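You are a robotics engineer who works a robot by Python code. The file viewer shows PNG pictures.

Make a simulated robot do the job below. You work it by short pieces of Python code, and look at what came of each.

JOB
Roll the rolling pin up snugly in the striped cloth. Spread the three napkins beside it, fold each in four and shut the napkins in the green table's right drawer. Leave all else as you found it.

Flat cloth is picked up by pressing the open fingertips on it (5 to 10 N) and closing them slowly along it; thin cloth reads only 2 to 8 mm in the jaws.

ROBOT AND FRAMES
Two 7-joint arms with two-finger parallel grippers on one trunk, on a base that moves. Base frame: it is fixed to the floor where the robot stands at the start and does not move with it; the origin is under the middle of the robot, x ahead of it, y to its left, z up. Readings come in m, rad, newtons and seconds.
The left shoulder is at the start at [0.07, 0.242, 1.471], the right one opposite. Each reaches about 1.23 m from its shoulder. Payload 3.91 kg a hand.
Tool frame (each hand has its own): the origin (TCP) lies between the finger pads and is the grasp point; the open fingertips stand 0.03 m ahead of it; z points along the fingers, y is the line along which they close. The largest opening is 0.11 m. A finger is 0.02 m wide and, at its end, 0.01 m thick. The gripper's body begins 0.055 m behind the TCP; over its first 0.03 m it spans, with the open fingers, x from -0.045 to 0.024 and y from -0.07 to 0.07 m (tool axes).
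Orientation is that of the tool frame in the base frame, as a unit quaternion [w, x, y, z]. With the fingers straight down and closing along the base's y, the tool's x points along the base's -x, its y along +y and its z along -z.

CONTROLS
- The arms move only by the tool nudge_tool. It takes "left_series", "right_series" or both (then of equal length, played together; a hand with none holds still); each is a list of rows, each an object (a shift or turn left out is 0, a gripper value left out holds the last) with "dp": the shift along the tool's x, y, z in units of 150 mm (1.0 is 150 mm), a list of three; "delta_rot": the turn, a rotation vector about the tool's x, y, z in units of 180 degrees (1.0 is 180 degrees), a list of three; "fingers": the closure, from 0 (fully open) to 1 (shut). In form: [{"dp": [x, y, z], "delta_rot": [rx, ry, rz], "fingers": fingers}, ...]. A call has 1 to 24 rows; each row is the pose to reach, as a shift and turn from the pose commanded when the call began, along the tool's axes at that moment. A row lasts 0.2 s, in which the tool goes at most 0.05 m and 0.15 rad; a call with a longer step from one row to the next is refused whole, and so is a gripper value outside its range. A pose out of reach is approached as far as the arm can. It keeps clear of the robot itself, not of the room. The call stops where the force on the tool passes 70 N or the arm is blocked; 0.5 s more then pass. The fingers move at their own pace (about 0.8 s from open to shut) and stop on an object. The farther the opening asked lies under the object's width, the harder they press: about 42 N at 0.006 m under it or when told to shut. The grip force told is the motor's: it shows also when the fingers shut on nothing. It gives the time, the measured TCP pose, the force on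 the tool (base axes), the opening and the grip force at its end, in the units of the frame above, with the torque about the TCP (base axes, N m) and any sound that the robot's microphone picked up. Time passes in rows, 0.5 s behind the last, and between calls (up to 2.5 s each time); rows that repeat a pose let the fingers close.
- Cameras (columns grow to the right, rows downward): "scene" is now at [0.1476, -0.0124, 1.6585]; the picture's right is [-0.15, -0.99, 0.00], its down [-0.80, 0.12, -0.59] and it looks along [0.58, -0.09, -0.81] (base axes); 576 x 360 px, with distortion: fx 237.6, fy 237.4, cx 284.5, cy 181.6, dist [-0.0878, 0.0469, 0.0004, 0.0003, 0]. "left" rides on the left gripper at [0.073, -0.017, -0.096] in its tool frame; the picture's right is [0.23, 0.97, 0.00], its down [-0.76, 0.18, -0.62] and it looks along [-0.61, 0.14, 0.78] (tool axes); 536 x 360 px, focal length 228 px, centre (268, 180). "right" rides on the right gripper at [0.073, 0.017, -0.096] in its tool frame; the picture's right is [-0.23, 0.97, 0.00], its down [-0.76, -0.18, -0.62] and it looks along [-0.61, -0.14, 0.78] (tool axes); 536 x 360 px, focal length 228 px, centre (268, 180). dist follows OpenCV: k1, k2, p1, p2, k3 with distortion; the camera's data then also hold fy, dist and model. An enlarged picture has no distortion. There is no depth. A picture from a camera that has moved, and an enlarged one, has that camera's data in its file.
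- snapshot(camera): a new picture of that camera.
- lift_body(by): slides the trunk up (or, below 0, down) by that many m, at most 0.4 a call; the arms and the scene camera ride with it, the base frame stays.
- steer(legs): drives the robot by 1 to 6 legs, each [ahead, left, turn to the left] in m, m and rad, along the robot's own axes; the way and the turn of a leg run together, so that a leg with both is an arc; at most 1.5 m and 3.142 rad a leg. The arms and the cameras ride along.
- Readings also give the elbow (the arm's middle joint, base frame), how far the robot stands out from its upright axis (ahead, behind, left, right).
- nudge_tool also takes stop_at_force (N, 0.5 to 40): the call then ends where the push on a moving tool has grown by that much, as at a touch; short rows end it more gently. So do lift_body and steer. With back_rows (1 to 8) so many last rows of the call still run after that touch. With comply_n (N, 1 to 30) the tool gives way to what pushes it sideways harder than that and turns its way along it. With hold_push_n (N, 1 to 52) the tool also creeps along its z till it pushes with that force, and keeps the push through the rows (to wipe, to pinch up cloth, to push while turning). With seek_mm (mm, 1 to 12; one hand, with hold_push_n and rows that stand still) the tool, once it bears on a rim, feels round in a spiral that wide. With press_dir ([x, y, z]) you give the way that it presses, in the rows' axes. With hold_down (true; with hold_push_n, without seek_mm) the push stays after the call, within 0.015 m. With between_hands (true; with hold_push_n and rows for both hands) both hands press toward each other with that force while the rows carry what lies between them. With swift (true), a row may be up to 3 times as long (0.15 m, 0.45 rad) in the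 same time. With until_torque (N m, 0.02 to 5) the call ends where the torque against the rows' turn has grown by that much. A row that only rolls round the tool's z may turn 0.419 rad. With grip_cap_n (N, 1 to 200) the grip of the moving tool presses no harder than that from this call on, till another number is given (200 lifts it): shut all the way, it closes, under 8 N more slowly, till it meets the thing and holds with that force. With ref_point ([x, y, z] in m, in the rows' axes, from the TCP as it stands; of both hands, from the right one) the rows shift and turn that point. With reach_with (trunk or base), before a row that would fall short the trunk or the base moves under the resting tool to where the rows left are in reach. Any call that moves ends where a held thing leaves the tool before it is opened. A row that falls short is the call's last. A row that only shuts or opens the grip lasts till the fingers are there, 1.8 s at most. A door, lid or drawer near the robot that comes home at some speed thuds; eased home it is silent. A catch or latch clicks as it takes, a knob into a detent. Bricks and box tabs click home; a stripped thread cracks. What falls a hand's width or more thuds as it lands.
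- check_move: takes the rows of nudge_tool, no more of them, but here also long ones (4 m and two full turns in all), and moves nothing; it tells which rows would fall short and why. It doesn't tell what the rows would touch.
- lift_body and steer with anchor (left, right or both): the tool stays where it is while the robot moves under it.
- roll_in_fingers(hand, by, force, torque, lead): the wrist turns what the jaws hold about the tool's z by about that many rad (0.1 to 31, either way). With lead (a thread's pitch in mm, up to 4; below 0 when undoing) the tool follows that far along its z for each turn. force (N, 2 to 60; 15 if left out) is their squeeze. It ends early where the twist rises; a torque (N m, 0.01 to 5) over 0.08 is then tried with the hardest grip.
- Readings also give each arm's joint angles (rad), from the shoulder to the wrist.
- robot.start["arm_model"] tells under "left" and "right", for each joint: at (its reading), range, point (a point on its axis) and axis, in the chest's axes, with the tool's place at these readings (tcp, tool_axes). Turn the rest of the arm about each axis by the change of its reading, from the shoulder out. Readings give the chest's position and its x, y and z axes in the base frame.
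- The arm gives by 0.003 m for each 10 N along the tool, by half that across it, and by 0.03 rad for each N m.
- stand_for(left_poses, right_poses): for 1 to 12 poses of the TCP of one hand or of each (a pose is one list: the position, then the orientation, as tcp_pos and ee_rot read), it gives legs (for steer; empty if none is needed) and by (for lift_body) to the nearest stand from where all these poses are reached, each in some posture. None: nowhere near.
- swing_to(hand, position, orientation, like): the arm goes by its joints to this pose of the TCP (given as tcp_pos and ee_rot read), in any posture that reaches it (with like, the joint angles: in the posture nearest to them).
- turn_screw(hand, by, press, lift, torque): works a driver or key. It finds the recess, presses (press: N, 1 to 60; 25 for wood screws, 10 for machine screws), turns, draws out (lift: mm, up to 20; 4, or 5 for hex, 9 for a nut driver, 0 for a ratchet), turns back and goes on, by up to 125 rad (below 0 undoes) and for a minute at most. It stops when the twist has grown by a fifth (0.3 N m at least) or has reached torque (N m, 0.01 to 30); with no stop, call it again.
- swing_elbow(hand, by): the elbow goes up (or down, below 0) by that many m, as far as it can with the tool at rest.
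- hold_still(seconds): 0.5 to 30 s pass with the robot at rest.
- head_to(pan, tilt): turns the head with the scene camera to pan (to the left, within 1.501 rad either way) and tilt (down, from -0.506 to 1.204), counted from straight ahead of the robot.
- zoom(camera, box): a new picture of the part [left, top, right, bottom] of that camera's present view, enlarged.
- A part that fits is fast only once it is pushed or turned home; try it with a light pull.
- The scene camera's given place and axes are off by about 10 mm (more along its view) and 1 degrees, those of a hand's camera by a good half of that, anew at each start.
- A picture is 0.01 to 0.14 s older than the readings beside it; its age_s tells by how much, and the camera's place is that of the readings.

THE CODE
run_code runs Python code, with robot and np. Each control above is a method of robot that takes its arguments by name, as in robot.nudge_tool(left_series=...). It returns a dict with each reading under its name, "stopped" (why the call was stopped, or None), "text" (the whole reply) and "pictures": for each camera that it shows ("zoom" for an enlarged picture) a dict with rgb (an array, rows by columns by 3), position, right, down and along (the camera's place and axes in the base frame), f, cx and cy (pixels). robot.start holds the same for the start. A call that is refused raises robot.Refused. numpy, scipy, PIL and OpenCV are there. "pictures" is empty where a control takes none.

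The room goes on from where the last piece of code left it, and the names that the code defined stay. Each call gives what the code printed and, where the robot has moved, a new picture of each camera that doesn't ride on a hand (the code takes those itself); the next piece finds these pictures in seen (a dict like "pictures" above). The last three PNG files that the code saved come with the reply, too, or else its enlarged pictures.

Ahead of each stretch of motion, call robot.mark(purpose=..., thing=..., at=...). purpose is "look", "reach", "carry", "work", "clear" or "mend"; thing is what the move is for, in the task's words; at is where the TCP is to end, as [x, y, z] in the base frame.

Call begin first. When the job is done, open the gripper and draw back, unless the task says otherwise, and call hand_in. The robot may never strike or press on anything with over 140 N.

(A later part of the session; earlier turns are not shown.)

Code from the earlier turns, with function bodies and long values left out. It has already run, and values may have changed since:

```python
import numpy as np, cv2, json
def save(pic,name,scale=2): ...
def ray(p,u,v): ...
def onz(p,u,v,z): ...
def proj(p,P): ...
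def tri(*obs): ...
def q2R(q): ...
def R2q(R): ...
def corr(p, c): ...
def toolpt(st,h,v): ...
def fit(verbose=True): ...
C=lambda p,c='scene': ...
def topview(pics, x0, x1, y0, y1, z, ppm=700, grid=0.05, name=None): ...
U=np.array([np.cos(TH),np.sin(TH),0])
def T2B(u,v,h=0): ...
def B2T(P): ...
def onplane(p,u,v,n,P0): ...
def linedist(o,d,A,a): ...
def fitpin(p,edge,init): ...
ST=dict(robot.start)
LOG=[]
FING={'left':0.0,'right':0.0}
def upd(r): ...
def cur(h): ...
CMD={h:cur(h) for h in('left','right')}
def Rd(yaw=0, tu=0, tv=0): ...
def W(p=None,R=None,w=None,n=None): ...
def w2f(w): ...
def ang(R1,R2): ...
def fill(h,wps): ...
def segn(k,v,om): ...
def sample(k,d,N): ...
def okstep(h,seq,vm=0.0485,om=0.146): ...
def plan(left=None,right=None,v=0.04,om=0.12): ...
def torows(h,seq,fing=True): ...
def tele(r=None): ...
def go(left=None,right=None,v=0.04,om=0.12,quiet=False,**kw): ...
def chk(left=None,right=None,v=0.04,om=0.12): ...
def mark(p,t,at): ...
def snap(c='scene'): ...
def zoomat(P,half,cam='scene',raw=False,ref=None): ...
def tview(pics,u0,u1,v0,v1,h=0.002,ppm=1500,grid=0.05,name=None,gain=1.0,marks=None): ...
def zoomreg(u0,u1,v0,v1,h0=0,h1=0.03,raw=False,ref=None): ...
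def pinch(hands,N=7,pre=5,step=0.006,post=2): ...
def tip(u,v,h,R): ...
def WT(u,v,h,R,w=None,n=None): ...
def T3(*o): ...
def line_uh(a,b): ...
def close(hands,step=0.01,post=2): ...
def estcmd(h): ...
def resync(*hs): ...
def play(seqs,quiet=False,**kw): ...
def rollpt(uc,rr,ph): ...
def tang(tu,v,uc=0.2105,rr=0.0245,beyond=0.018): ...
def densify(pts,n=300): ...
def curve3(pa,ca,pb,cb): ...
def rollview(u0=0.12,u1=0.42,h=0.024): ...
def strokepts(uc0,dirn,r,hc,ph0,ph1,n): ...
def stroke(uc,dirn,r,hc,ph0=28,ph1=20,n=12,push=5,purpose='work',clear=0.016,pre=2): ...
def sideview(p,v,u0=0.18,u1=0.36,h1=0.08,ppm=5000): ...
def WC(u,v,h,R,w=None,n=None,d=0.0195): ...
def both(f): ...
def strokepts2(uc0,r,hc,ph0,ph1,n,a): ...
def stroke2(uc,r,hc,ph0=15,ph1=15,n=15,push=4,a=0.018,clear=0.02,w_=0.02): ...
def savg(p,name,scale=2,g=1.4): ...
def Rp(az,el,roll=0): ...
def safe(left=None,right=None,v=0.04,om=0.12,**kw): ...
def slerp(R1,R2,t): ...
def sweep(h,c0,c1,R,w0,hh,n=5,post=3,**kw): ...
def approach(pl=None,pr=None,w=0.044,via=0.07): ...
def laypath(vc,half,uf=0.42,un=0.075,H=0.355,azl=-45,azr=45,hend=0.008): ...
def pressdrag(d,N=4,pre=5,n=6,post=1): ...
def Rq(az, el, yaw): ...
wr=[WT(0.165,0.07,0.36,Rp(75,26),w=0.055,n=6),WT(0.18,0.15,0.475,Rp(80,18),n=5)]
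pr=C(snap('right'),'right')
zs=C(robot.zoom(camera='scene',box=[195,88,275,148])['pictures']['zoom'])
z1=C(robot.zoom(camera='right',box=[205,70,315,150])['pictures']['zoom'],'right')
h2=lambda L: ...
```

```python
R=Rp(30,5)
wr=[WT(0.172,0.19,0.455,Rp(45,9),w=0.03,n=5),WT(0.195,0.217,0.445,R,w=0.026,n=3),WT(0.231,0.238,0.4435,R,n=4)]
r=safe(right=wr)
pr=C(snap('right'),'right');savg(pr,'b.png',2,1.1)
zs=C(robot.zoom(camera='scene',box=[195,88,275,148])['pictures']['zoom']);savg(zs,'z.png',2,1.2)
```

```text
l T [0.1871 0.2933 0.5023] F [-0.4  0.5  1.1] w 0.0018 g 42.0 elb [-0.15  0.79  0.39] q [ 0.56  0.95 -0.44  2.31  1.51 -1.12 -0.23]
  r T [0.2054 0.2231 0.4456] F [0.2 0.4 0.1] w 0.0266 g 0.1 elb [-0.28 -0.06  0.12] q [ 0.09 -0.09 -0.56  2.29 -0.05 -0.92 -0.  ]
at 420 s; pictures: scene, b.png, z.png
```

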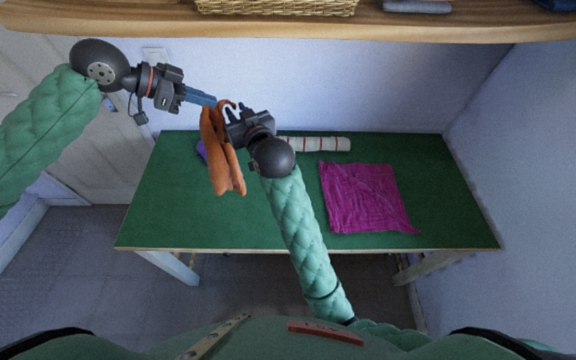

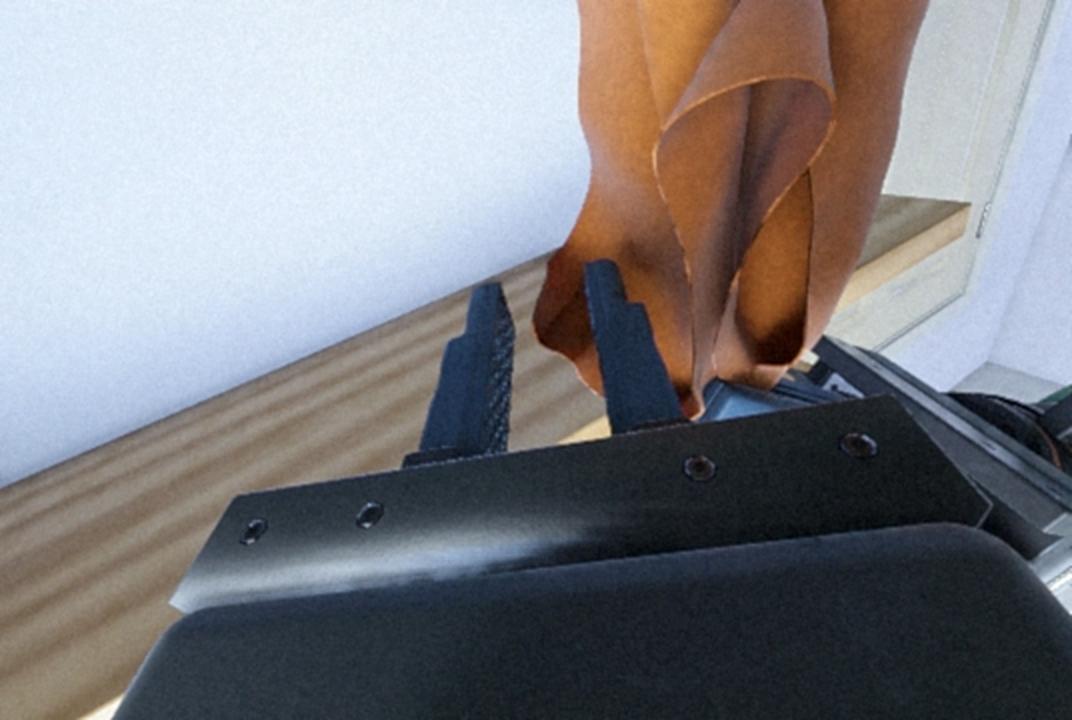

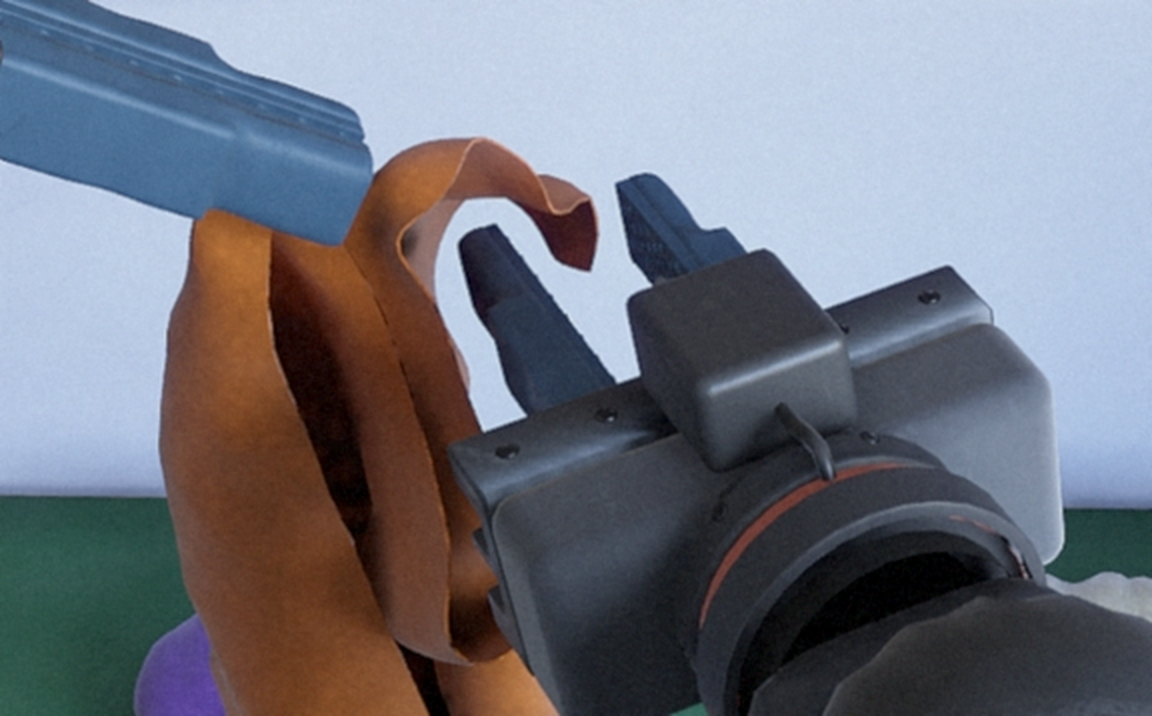

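```python
z1=C(robot.zoom(camera='right',box=[230,110,350,210])['pictures']['zoom'],'right');savg(z1,'a.png',2,1.5)
def intool(P,h):
    p,R=cur(h);return np.round(R.T@(T2B(*P)-p),4)
X=T3((pr,535/2,330/2),(zs,590/2,270/2));print(X,intool(X[0],'right'))
```

```text
(array([0.2181, 0.2278, 0.445 ]), [0.0025, 0.0025]) [-0.0006 -0.0024  0.0134]
at 420 s; pictures: a.png
```

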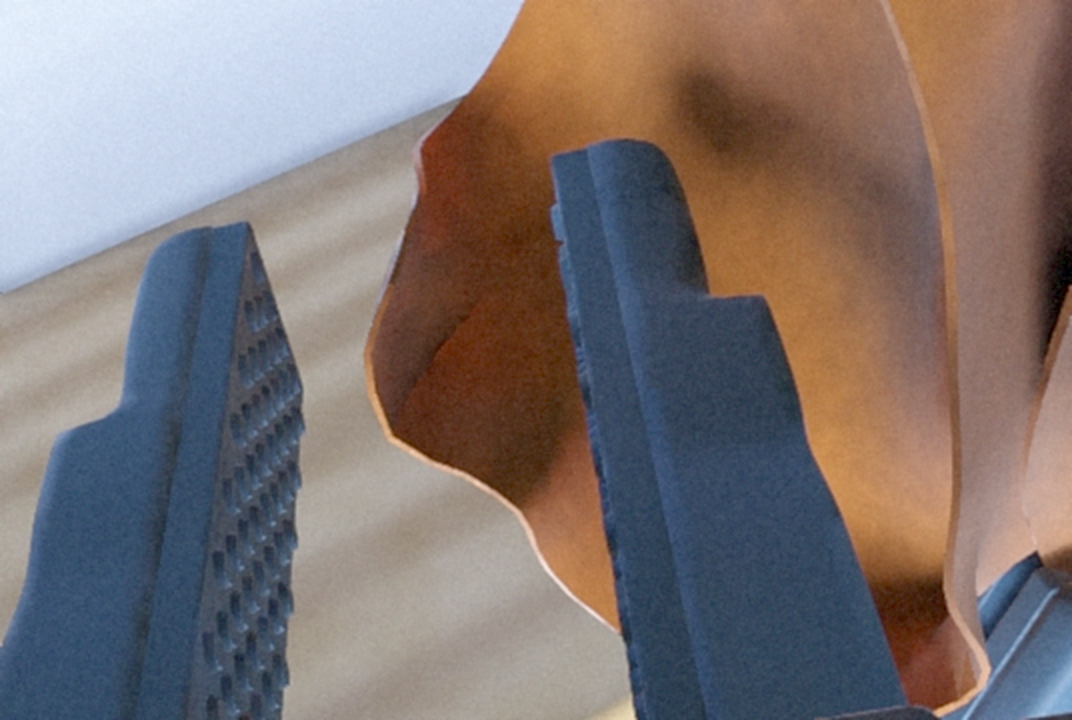

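```python
R=Rp(30,5)
r=go(right=[WT(0.2335,0.2385,0.450,R,w=0.016,n=2),WT(0.234,0.2385,0.451,R,w=0.0,n=3),WT(0.234,0.2385,0.451,R,w=0.0,n=2)])
pr=C(snap('right'),'right');savg(pr,'b.png',2,1.3)
zs=C(robot.zoom(camera='scene',box=[195,88,275,148])['pictures']['zoom']);savg(zs,'z.png',2,1.2)
```

```text
l T [0.1872 0.2936 0.5023] F [-0.5  0.6  1.2] w 0.0018 g 41.8 elb [-0.15  0.79  0.39] q [ 0.56  0.95 -0.44  2.31  1.51 -1.12 -0.23]
  r T [0.2082 0.2231 0.4532] F [ 0.4  0.5 -0.2] w 0.0018 g 14.4 elb [-0.27 -0.06  0.12] q [ 0.1  -0.1  -0.56  2.29 -0.04 -0.94 -0.  ]
at 428 s; pictures: scene, b.png, z.png
```

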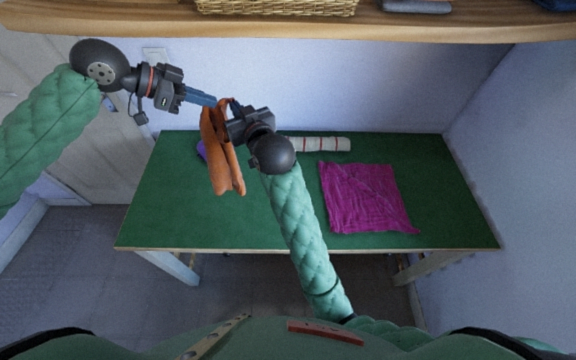

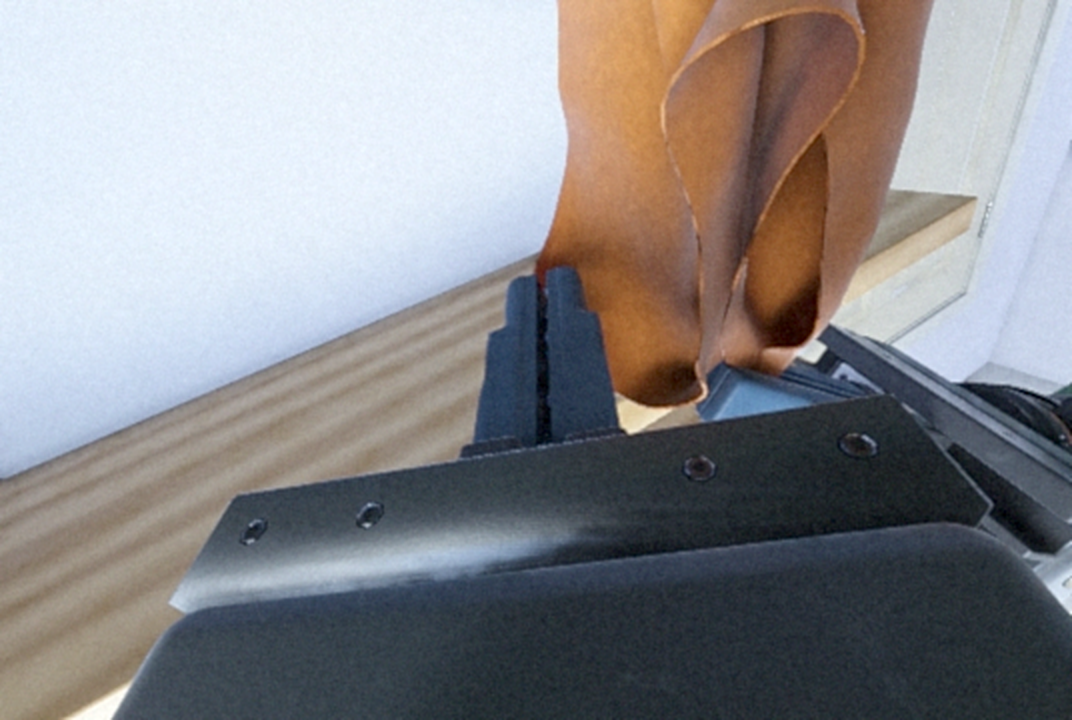

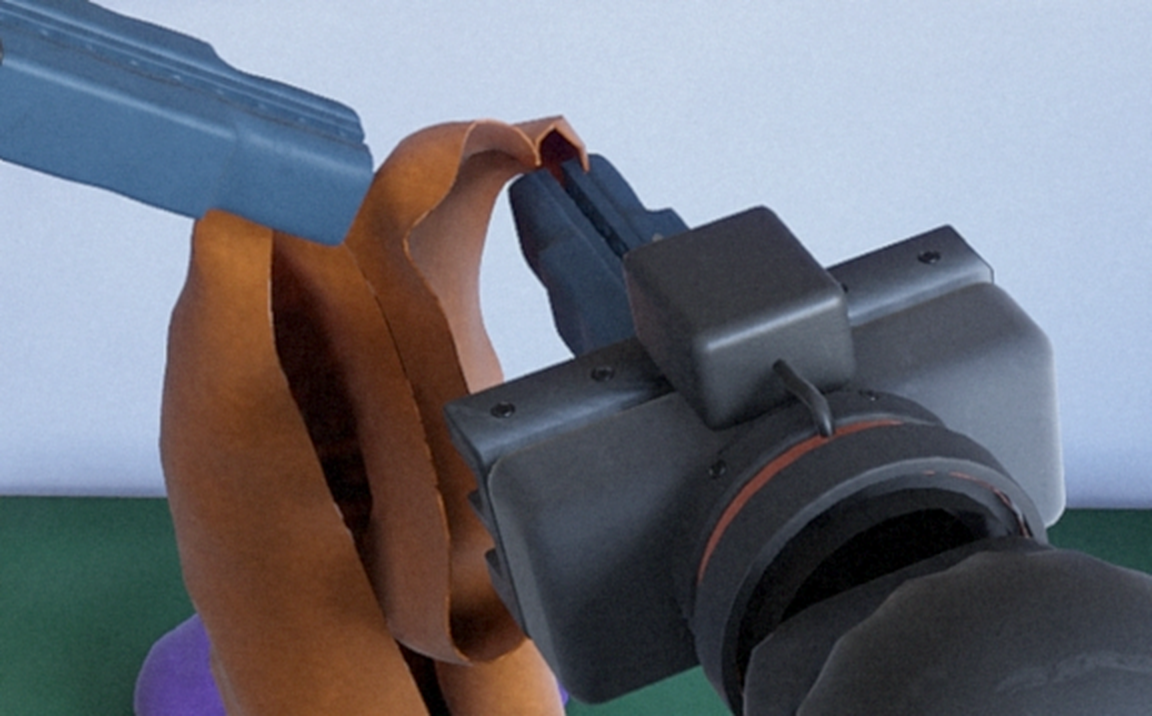

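```python
print(LOG[-1][:900]);print(FING)
zs=C(robot.zoom(camera='scene',box=[220,92,250,114])['pictures']['zoom']);savg(zs,'z.png',2,1.4)
z1=C(robot.zoom(camera='right',box=[235,110,335,210])['pictures']['zoom'],'right');savg(z1,'a.png',2,1.6)
z2=C(snap('left'),'left');savg(z2,'b.png',2,1.2)
```

```text
clock: 427.4
left_tcp_pos: [0.9622, 0.5903, 1.3236]
left_ee_rot: [0.396, 0.45, 0.764, -0.239]
left_contact_force: [-0.6, 0.5, 1.2]
left_mean force: [-0.48, 0.47, 1.15]
left_wrist_torque: [0.12, 0.05, 0.08]
left_gripper_width: 0.0018
left_grasp_force: 41.8
left_joint angles: [0.557, 0.949, -0.443, 2.313, 1.511, -1.119, -0.232]
left_elbow: [0.553, 1.026, 1.213]
right_tcp_pos: [0.9935, 0.5237, 1.2745]
right_ee_rot: [0.637, -0.246, 0.696, 0.222]
right_contact_force: [0.3, 0.6, -0.2]
right_mean force: [0.26, 0.5, -0.12]
right_wrist_torque: [0.02, -0.06, -0.02]
right_gripper_width: 0.0018
right_grasp_force: 14.4
right_joint angles: [0.103, -0.098, -0.555, 2.288, -0.045, -0.939, -0.003]
right_elbow: [0.563, 0.175, 0.943]
right joints allow a turn about the tool's z of: [0.0, -5.585]
trunk travel left (down, up): [-0.918, 0.022]
robot x, y, heading: [0.3829, 0.3202, 0.147]
stands out: [0.66, 0.2
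{'left': 1.0, 'right': 1.0}
at 428 s; pictures: z.png, a.png, b.png
```

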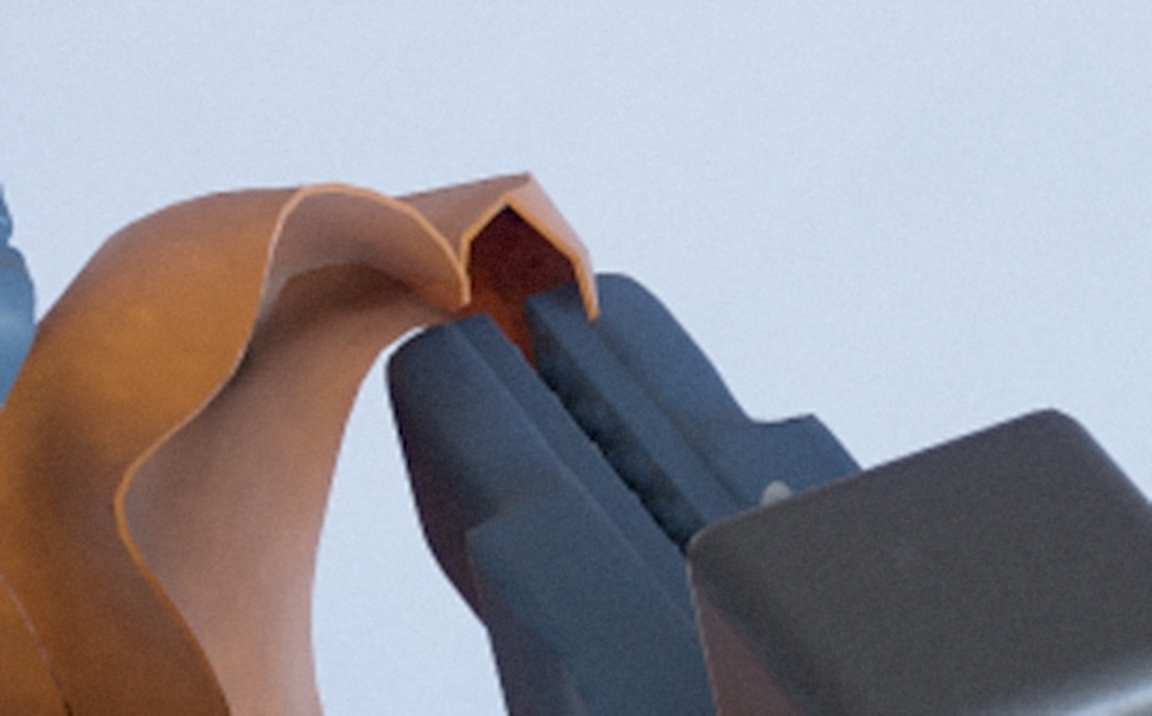

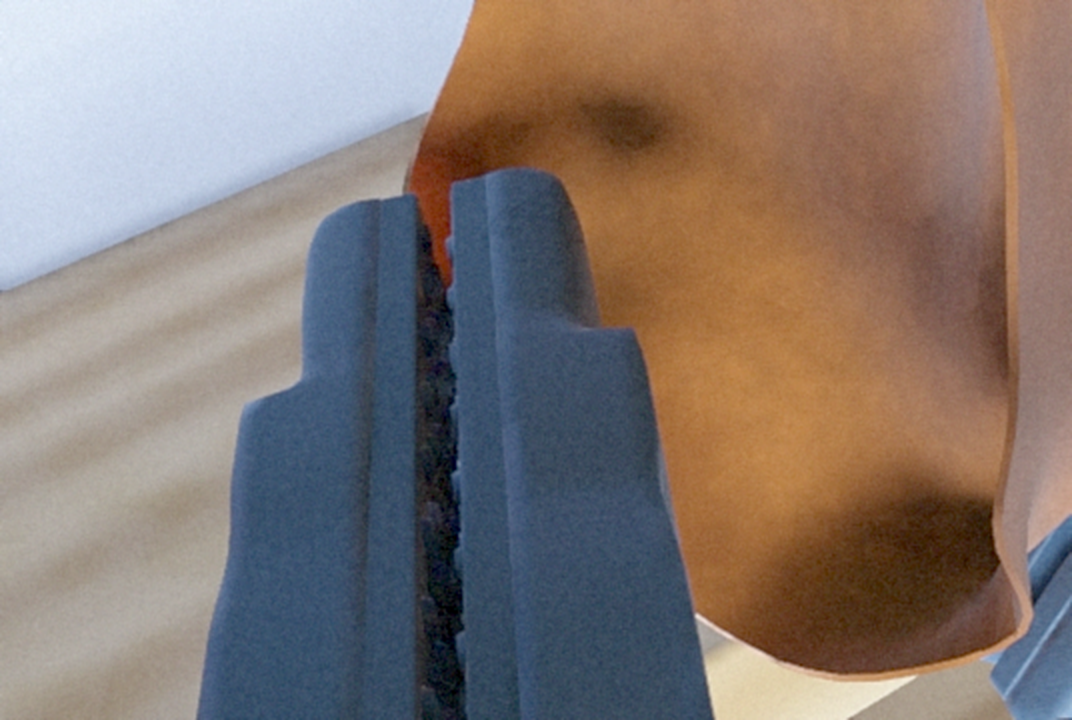

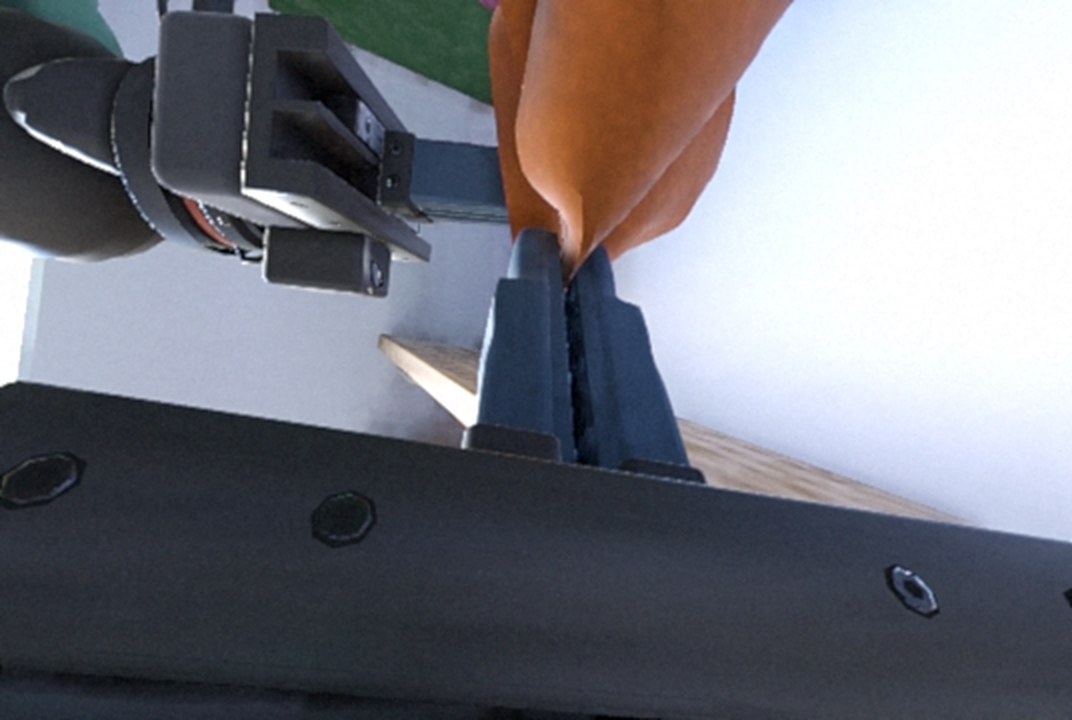

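```python
wr=[WT(0.228,0.215,0.455,Rp(36,10),n=3),WT(0.222,0.18,0.46,Rp(45,16),n=4)]
mark('work','orange napkin',wr[-1]['p'])
r=safe(right=wr,stop_at_force=5)
pr=C(snap('right'),'right');savg(pr,'b.png',2,1.3)
zs=C(robot.zoom(camera='scene',box=[195,88,275,148])['pictures']['zoom']);savg(zs,'z.png',2,1.2)
```

```text
l T [0.1876 0.2922 0.5019] F [ 0.7 -1.4  0.8] w 0.0018 g 42.1 elb [-0.15  0.79  0.39] q [ 0.56  0.95 -0.44  2.31  1.51 -1.12 -0.23]
  r T [0.2007 0.1831 0.4634] F [-0.7  2.7  0.4] w 0.0018 g 13.8 elb [-0.21 -0.14  0.13] q [ 0.22  0.05 -0.5   2.35  0.29 -1.15 -0.03]
  STOPPED: stopped in row 6 (right hand): the force on the tool changed by as much as was asked; the commanded pose now lies on the row's line, as far along as the tool got
at 431 s; pictures: scene, b.png, z.png
```

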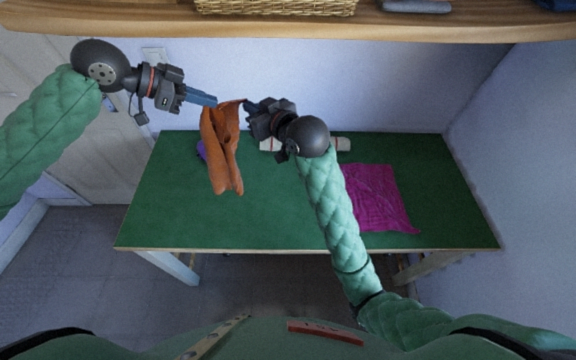

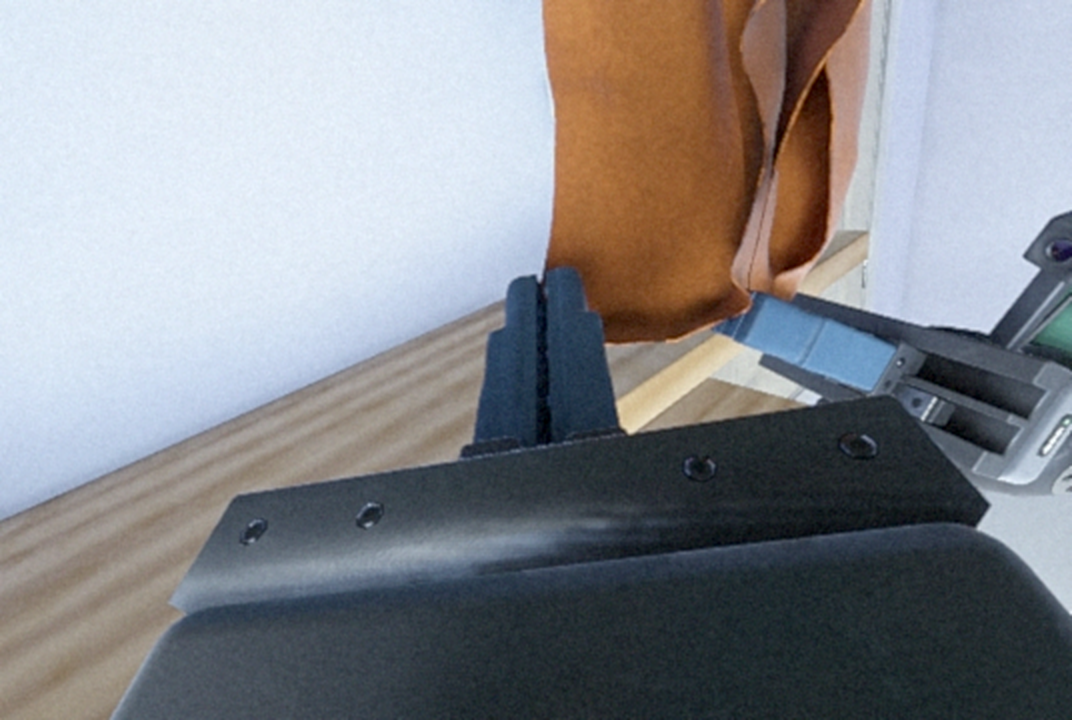

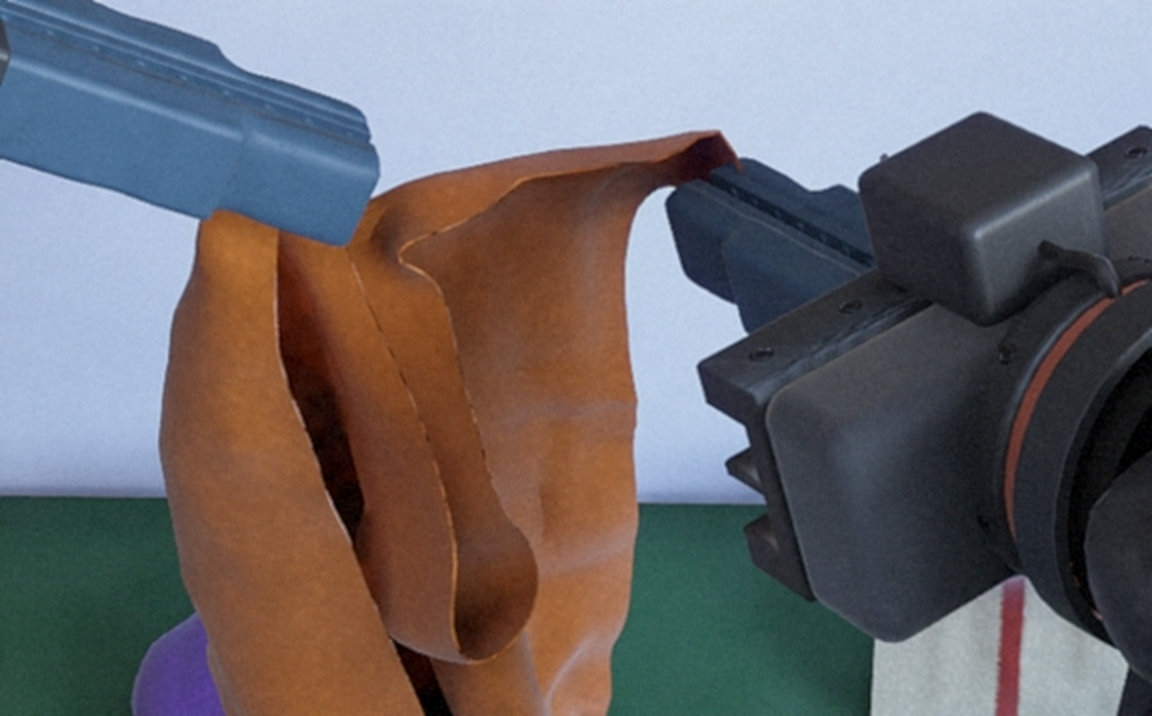

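```python
p0=B2T(toolpt(ST,'left',[0,0,.03]));R=CMD['left'][1];print(p0)
wl=[WT(p0[0],p0[1],p0[2],R,n=2),WT(p0[0]-0.008,p0[1]+0.028,p0[2]+0.004,R,n=8)]
r=go(left=wl,grip_cap_n=3,stop_at_force=7)
zs=C(robot.zoom(camera='scene',box=[180,85,275,150])['pictures']['zoom']);savg(zs,'z.png',2,1.2)
```

```text
[0.196  0.2691 0.4848]
  l T [0.1808 0.3193 0.5059] F [-0.4  0.6  1.2] w 0.0022 g 5.5 elb [-0.18  0.81  0.41] q [ 0.51  1.01 -0.39  2.32  1.57 -1.1  -0.28]
  r T [0.2013 0.1821 0.4629] F [ 0.5  0.5 -0.1] w 0.0018 g 14.1 elb [-0.21 -0.14  0.13] q [ 0.22  0.05 -0.49  2.35  0.29 -1.15 -0.03]
at 434 s; pictures: scene, z.png
```

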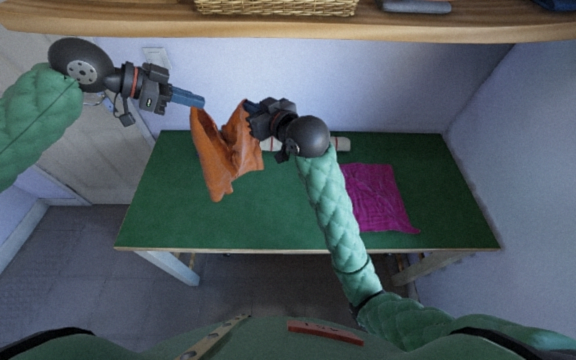

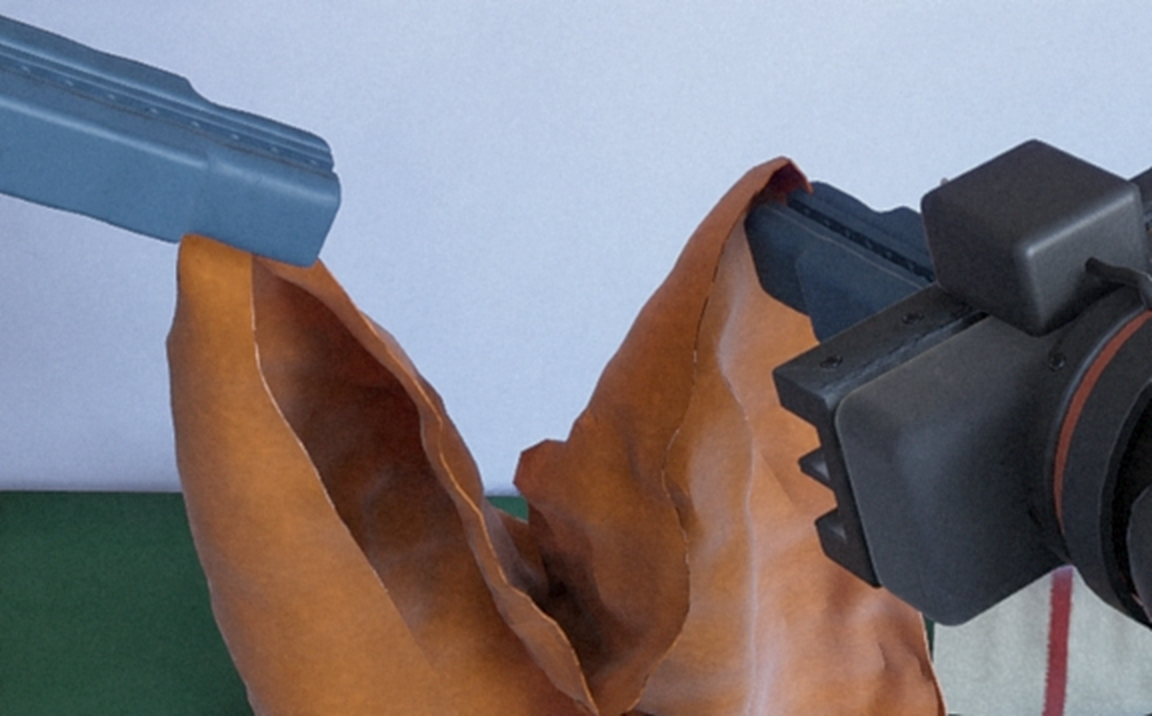

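```python
wl=[WT(0.20,0.30,0.46,Rq(-75,42,-120),n=7),WT(0.23,0.285,0.42,Rq(-82,48,-170),n=7),WT(0.25,0.275,0.39,Rq(-90,50,-212),n=7)]
wr=[WT(0.225,0.14,0.45,Rq(50,28,55),n=7),WT(0.24,0.06,0.42,Rq(58,40,68),n=7),WT(0.25,0.005,0.39,Rq(65,50,80),n=7)]
chk(wl,wr)
mark('carry','orange napkin',wl[-1]['p'])
r=safe(left=wl,right=wr,grip_cap_n=200,om=0.14);print(ST['stands out'])
zs=zoomreg(0.15,0.35,-0.08,0.36,0,0.42);savg(zs,'z.png',2,1.2)
pl=C(snap('left'),'left');pr=C(snap('right'),'right')
im=np.hstack([pl['rgb'],pr['rgb']]);savg({'rgb':im},'h.png',1.5,1.2)
```

```text
21 rows; every row is in reach
  l T [0.2494 0.2945 0.4125] F [-0.2  0.6  1.1] w 0.0018 g 41.7 elb [-0.09  0.74  0.38] q [ 0.68  0.84 -0.62  2.05  1.59 -1.42 -2.78]
  r T [ 0.2442 -0.013   0.4125] F [ 0.4  0.  -0.2] w 0.0018 g 14.1 elb [-0.1  -0.38  0.24] q [ 0.48  0.51 -0.36  2.18  1.09 -1.64 -0.51]
[0.77, 0.27, 0.73, 0.58]
at 441 s; pictures: scene, z.png, h.png
```

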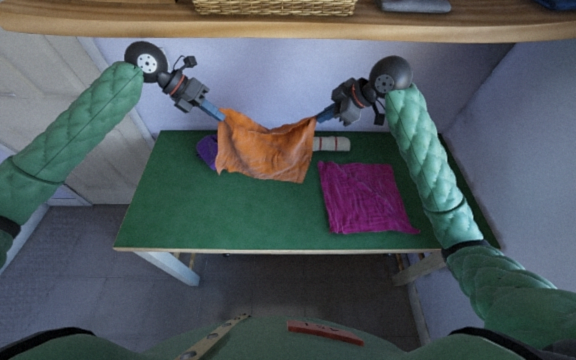

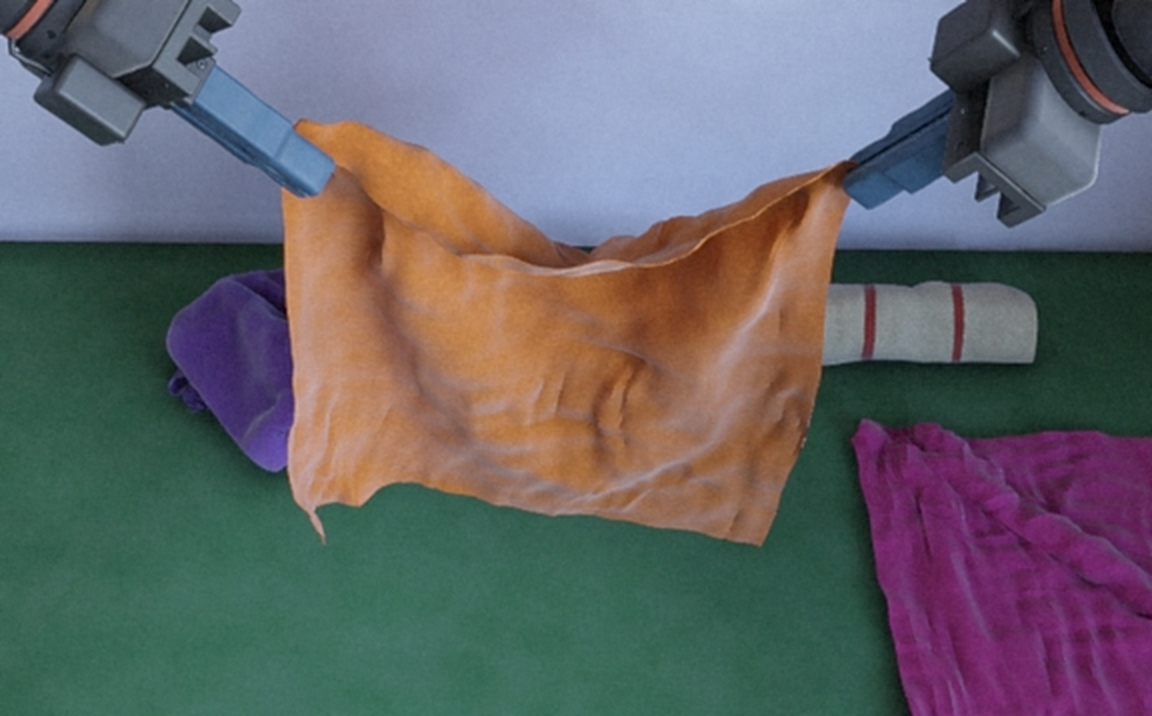

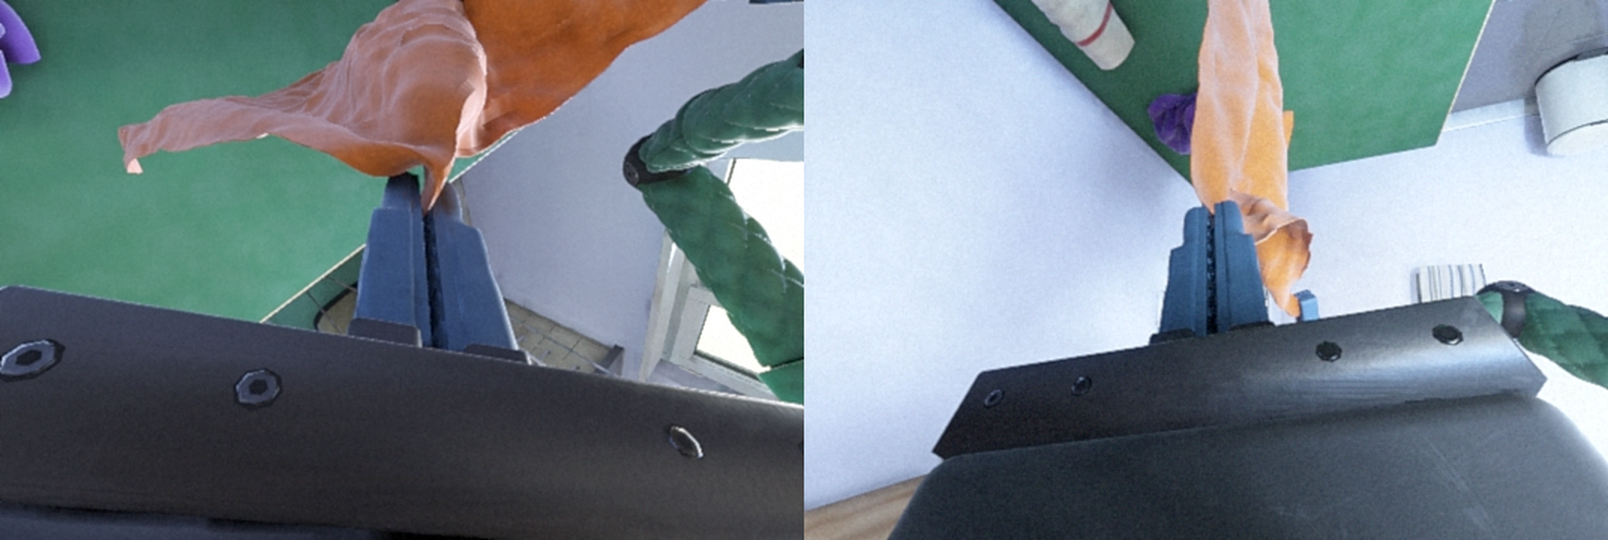

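```python
wl=[WT(0.27,0.305,0.39,Rq(-90,48,-212),n=5)];wr=[WT(0.27,-0.025,0.39,Rq(65,48,80),n=5)]
mark('work','orange napkin',wl[-1]['p'])
r=safe(left=wl,right=wr,stop_at_force=2.0)
a,b=B2T(toolpt(ST,'left',[0,0,.03])),B2T(toolpt(ST,'right',[0,0,.03]));print(a,b,np.linalg.norm(a-b))
zs=zoomreg(0.15,0.35,-0.08,0.36,0,0.42);savg(zs,'z.png',2,1.2)
pl=C(snap('left'),'left');pr=C(snap('right'),'right')
im=np.hstack([pl['rgb'],pr['rgb']]);savg({'rgb':im},'h.png',1.5,1.2)
```

```text
l T [0.2656 0.319  0.4124] F [-0.1 -0.5  1.6] w 0.0018 g 41.8 elb [-0.1   0.75  0.38] q [ 0.67  0.86 -0.59  2.01  1.63 -1.42 -2.85]
  r T [ 0.2574 -0.0373  0.4118] F [ 0.7  1.8 -0.1] w 0.0018 g 14.5 elb [-0.11 -0.4   0.25] q [ 0.47  0.54 -0.32  2.16  1.13 -1.6  -0.56]
  STOPPED: stopped in row 5 (left hand): the force on the tool changed by as much as was asked; the commanded pose now lies on the row's line, as far along as the tool got
[0.2655 0.299  0.39  ] [ 0.2657 -0.0192  0.3893] 0.3182092570035863
at 444 s; pictures: scene, z.png, h.png
```

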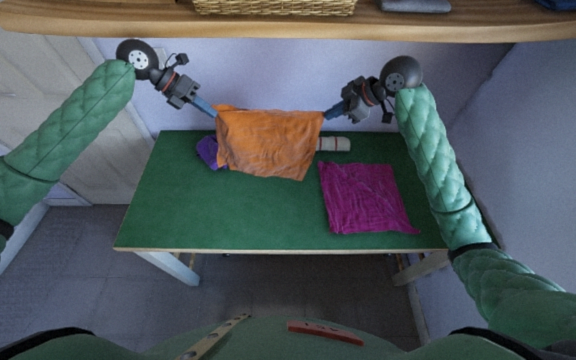

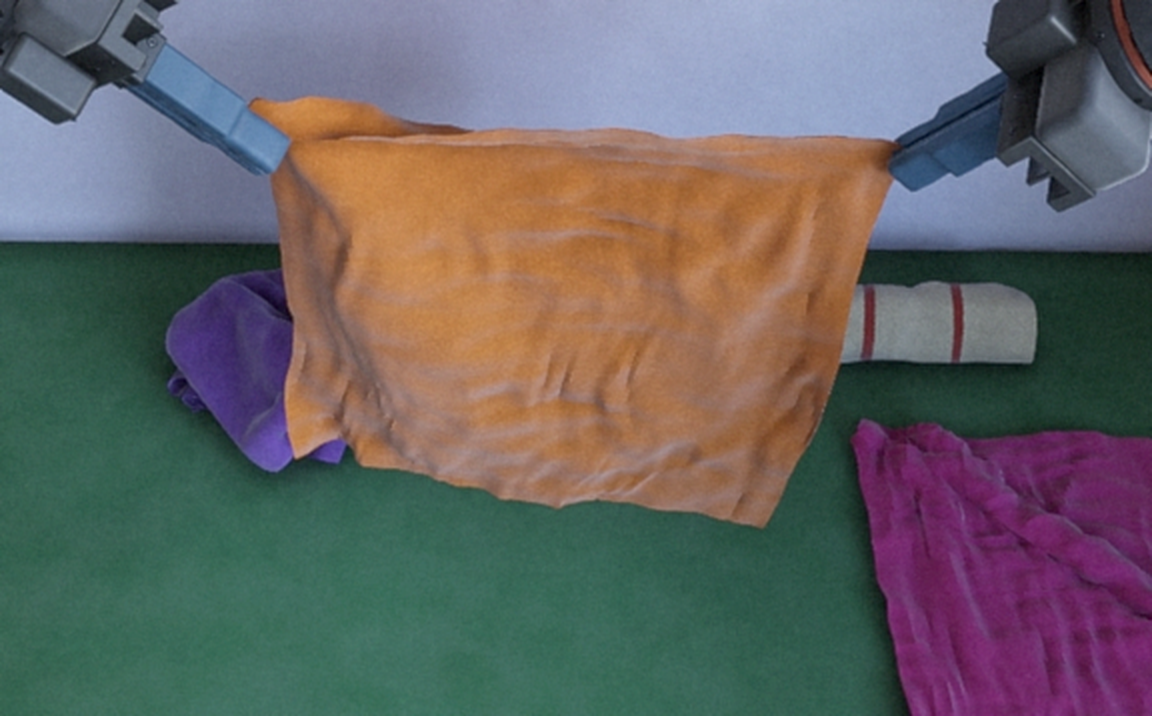

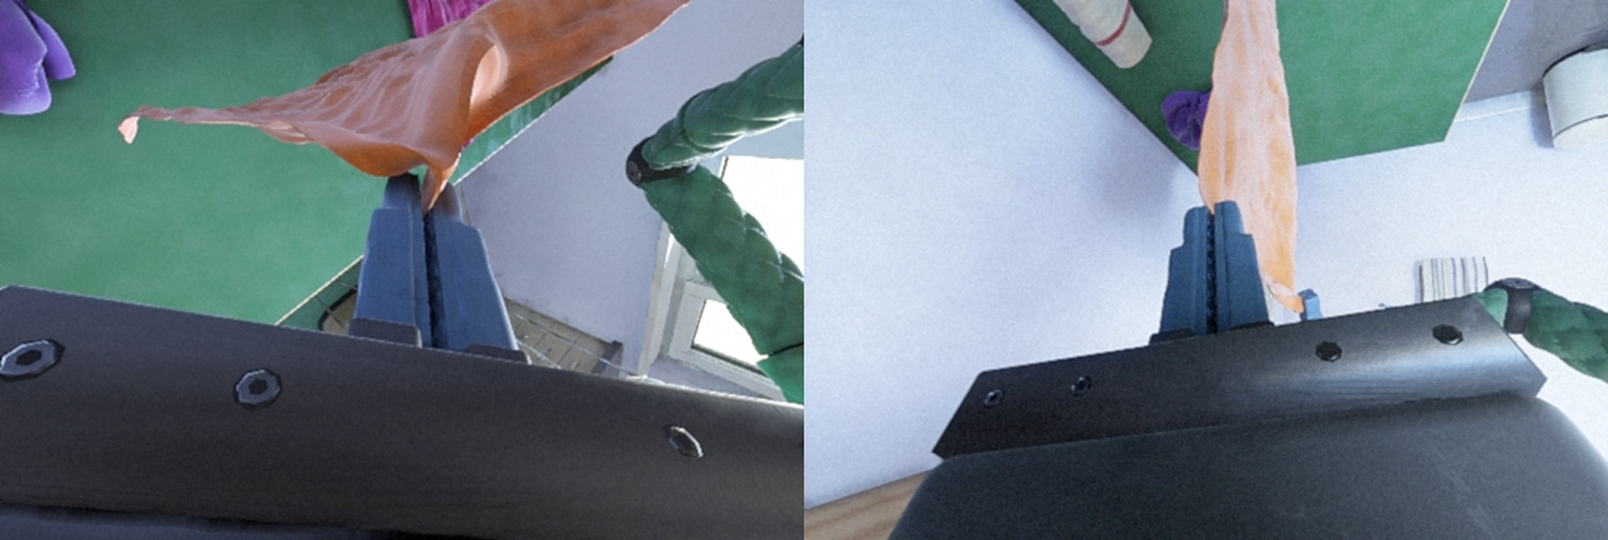

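```python
print(T3((pl,130/1.5,143/1.5),(zs,297/2,458/2)))
o,d=ray(zs,765/2,527/2)
for uu in(0.25,0.27,0.29): 
    t=(uu-B2T(o)[0])/(d@U);print(np.round(B2T(o+t*d),3))
def laypath2(vc,half,prof,Rl,Rr):
    a,b=B2T(toolpt(ST,'left',[0,0,.03])),B2T(toolpt(ST,'right',[0,0,.03]));v0=(a[1]+b[1])/2
    wl=[WT(u,v0+(vc-v0)*k+half,h,Rl(el),n=n) for u,h,el,k,n in prof];wr=[WT(u,v0+(vc-v0)*k-half,h,Rr(el),n=n) for u,h,el,k,n in prof]
    return wl,wr
prof=[(0.345,0.375,44,0.6,3),(0.40,0.345,42,1,4),(0.365,0.27,52,1,4),(0.27,0.165,66,1,4),(0.165,0.07,78,1,4),(0.08,0.022,84,1,4),(0.064,0.009,85,1,2)]
wl,wr=laypath2(0.14,0.158,prof,lambda el:Rq(-90,el,-212),lambda el:Rq(55,min(el,65),80))
chk(wl,wr)
```

```text
(array([0.3032, 0.3593, 0.0898]), [0.0013, 0.0013])
[0.25  0.028 0.086]
[0.27  0.025 0.057]
[0.29  0.022 0.028]
25 rows; left hand would fall short: row 5, 6, 7, 8, 9, 10, 11, 12 (row 5: joint 7 at its end (1 is at the shoulder); short by 0.01 m and 0.0 rad; another posture of the arm reaches the last pose; with reach_with the robot looks for a place from which the rows are in reach)
at 444 s; pictures: scene
```

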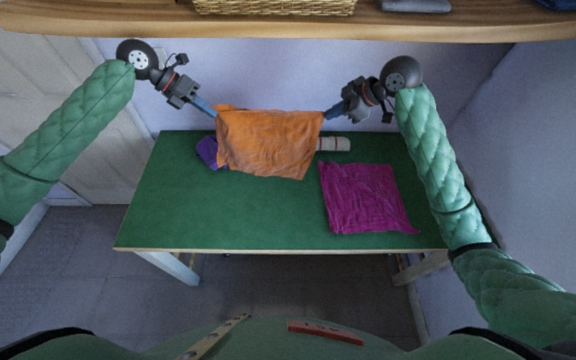

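```python
def laypath2(prof,half,Rl,Rr):
    wl=[WT(u,v+half,h,Rl(el),n=n) for u,v,h,el,n in prof];wr=[WT(u,v-half,h,Rr(el),n=n) for u,v,h,el,n in prof]
    return wl,wr
prof=[(0.345,0.11,0.375,44,3),(0.40,0.095,0.345,42,4),(0.368,0.10,0.27,52,4),(0.275,0.118,0.165,66,4),(0.168,0.133,0.07,78,4),(0.08,0.14,0.022,84,4),(0.064,0.14,0.009,85,2)]
for az,yaw in((-90,-203),(-70,-212),(-60,-212),(-110,-212),(-70,-205)):
    wl,wr=laypath2(prof,0.158,lambda el:Rq(az,el,yaw),lambda el:Rq(55,min(el,65),80))
    print(az,yaw,end=' ');chk(wl,wr)
```

```text
-90 -203 25 rows; every row is in reach
-70 -212 25 rows; every row is in reach
-60 -212 25 rows; every row is in reach
-110 -212 25 rows; every row is in reach
-70 -205 25 rows; every row is in reach
at 444 s; pictures: scene
```

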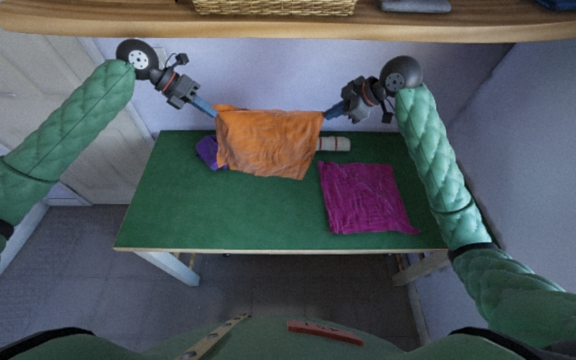

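```python
prof[-1]=(0.064,0.14,0.012,85,2)
wl,wr=laypath2(prof,0.157,lambda el:Rq(-75,el,-210),lambda el:Rq(55,min(el,68),80))
mark('carry','orange napkin',wl[-1]['p'])
r=safe(left=wl,right=wr)
z=zoomreg(0.0,0.5,-0.1,0.42);tview([z],0.0,0.5,-0.1,0.42,name='t.png',ppm=1600,gain=1.2)
pl=C(snap('left'),'left');pr=C(snap('right'),'right')
im=np.hstack([pl['rgb'],pr['rgb']]);savg({'rgb':im},'h.png',1.5,1.2)
```

```text
l T [0.0638 0.301  0.0419] F [0.2 0.8 1.4] w 0.0018 g 41.8 elb [-0.2   0.74  0.3 ] q [ 0.36  0.85 -1.06  2.09  0.72 -1.41 -2.59]
  r T [ 0.0575 -0.0258  0.0403] F [0.7 0.3 0. ] w 0.0018 g 14.4 elb [-0.35 -0.43  0.2 ] q [-0.05  0.63 -0.62  2.13  0.53 -1.29 -0.6 ]
at 452 s; pictures: scene, t.png, h.png
```

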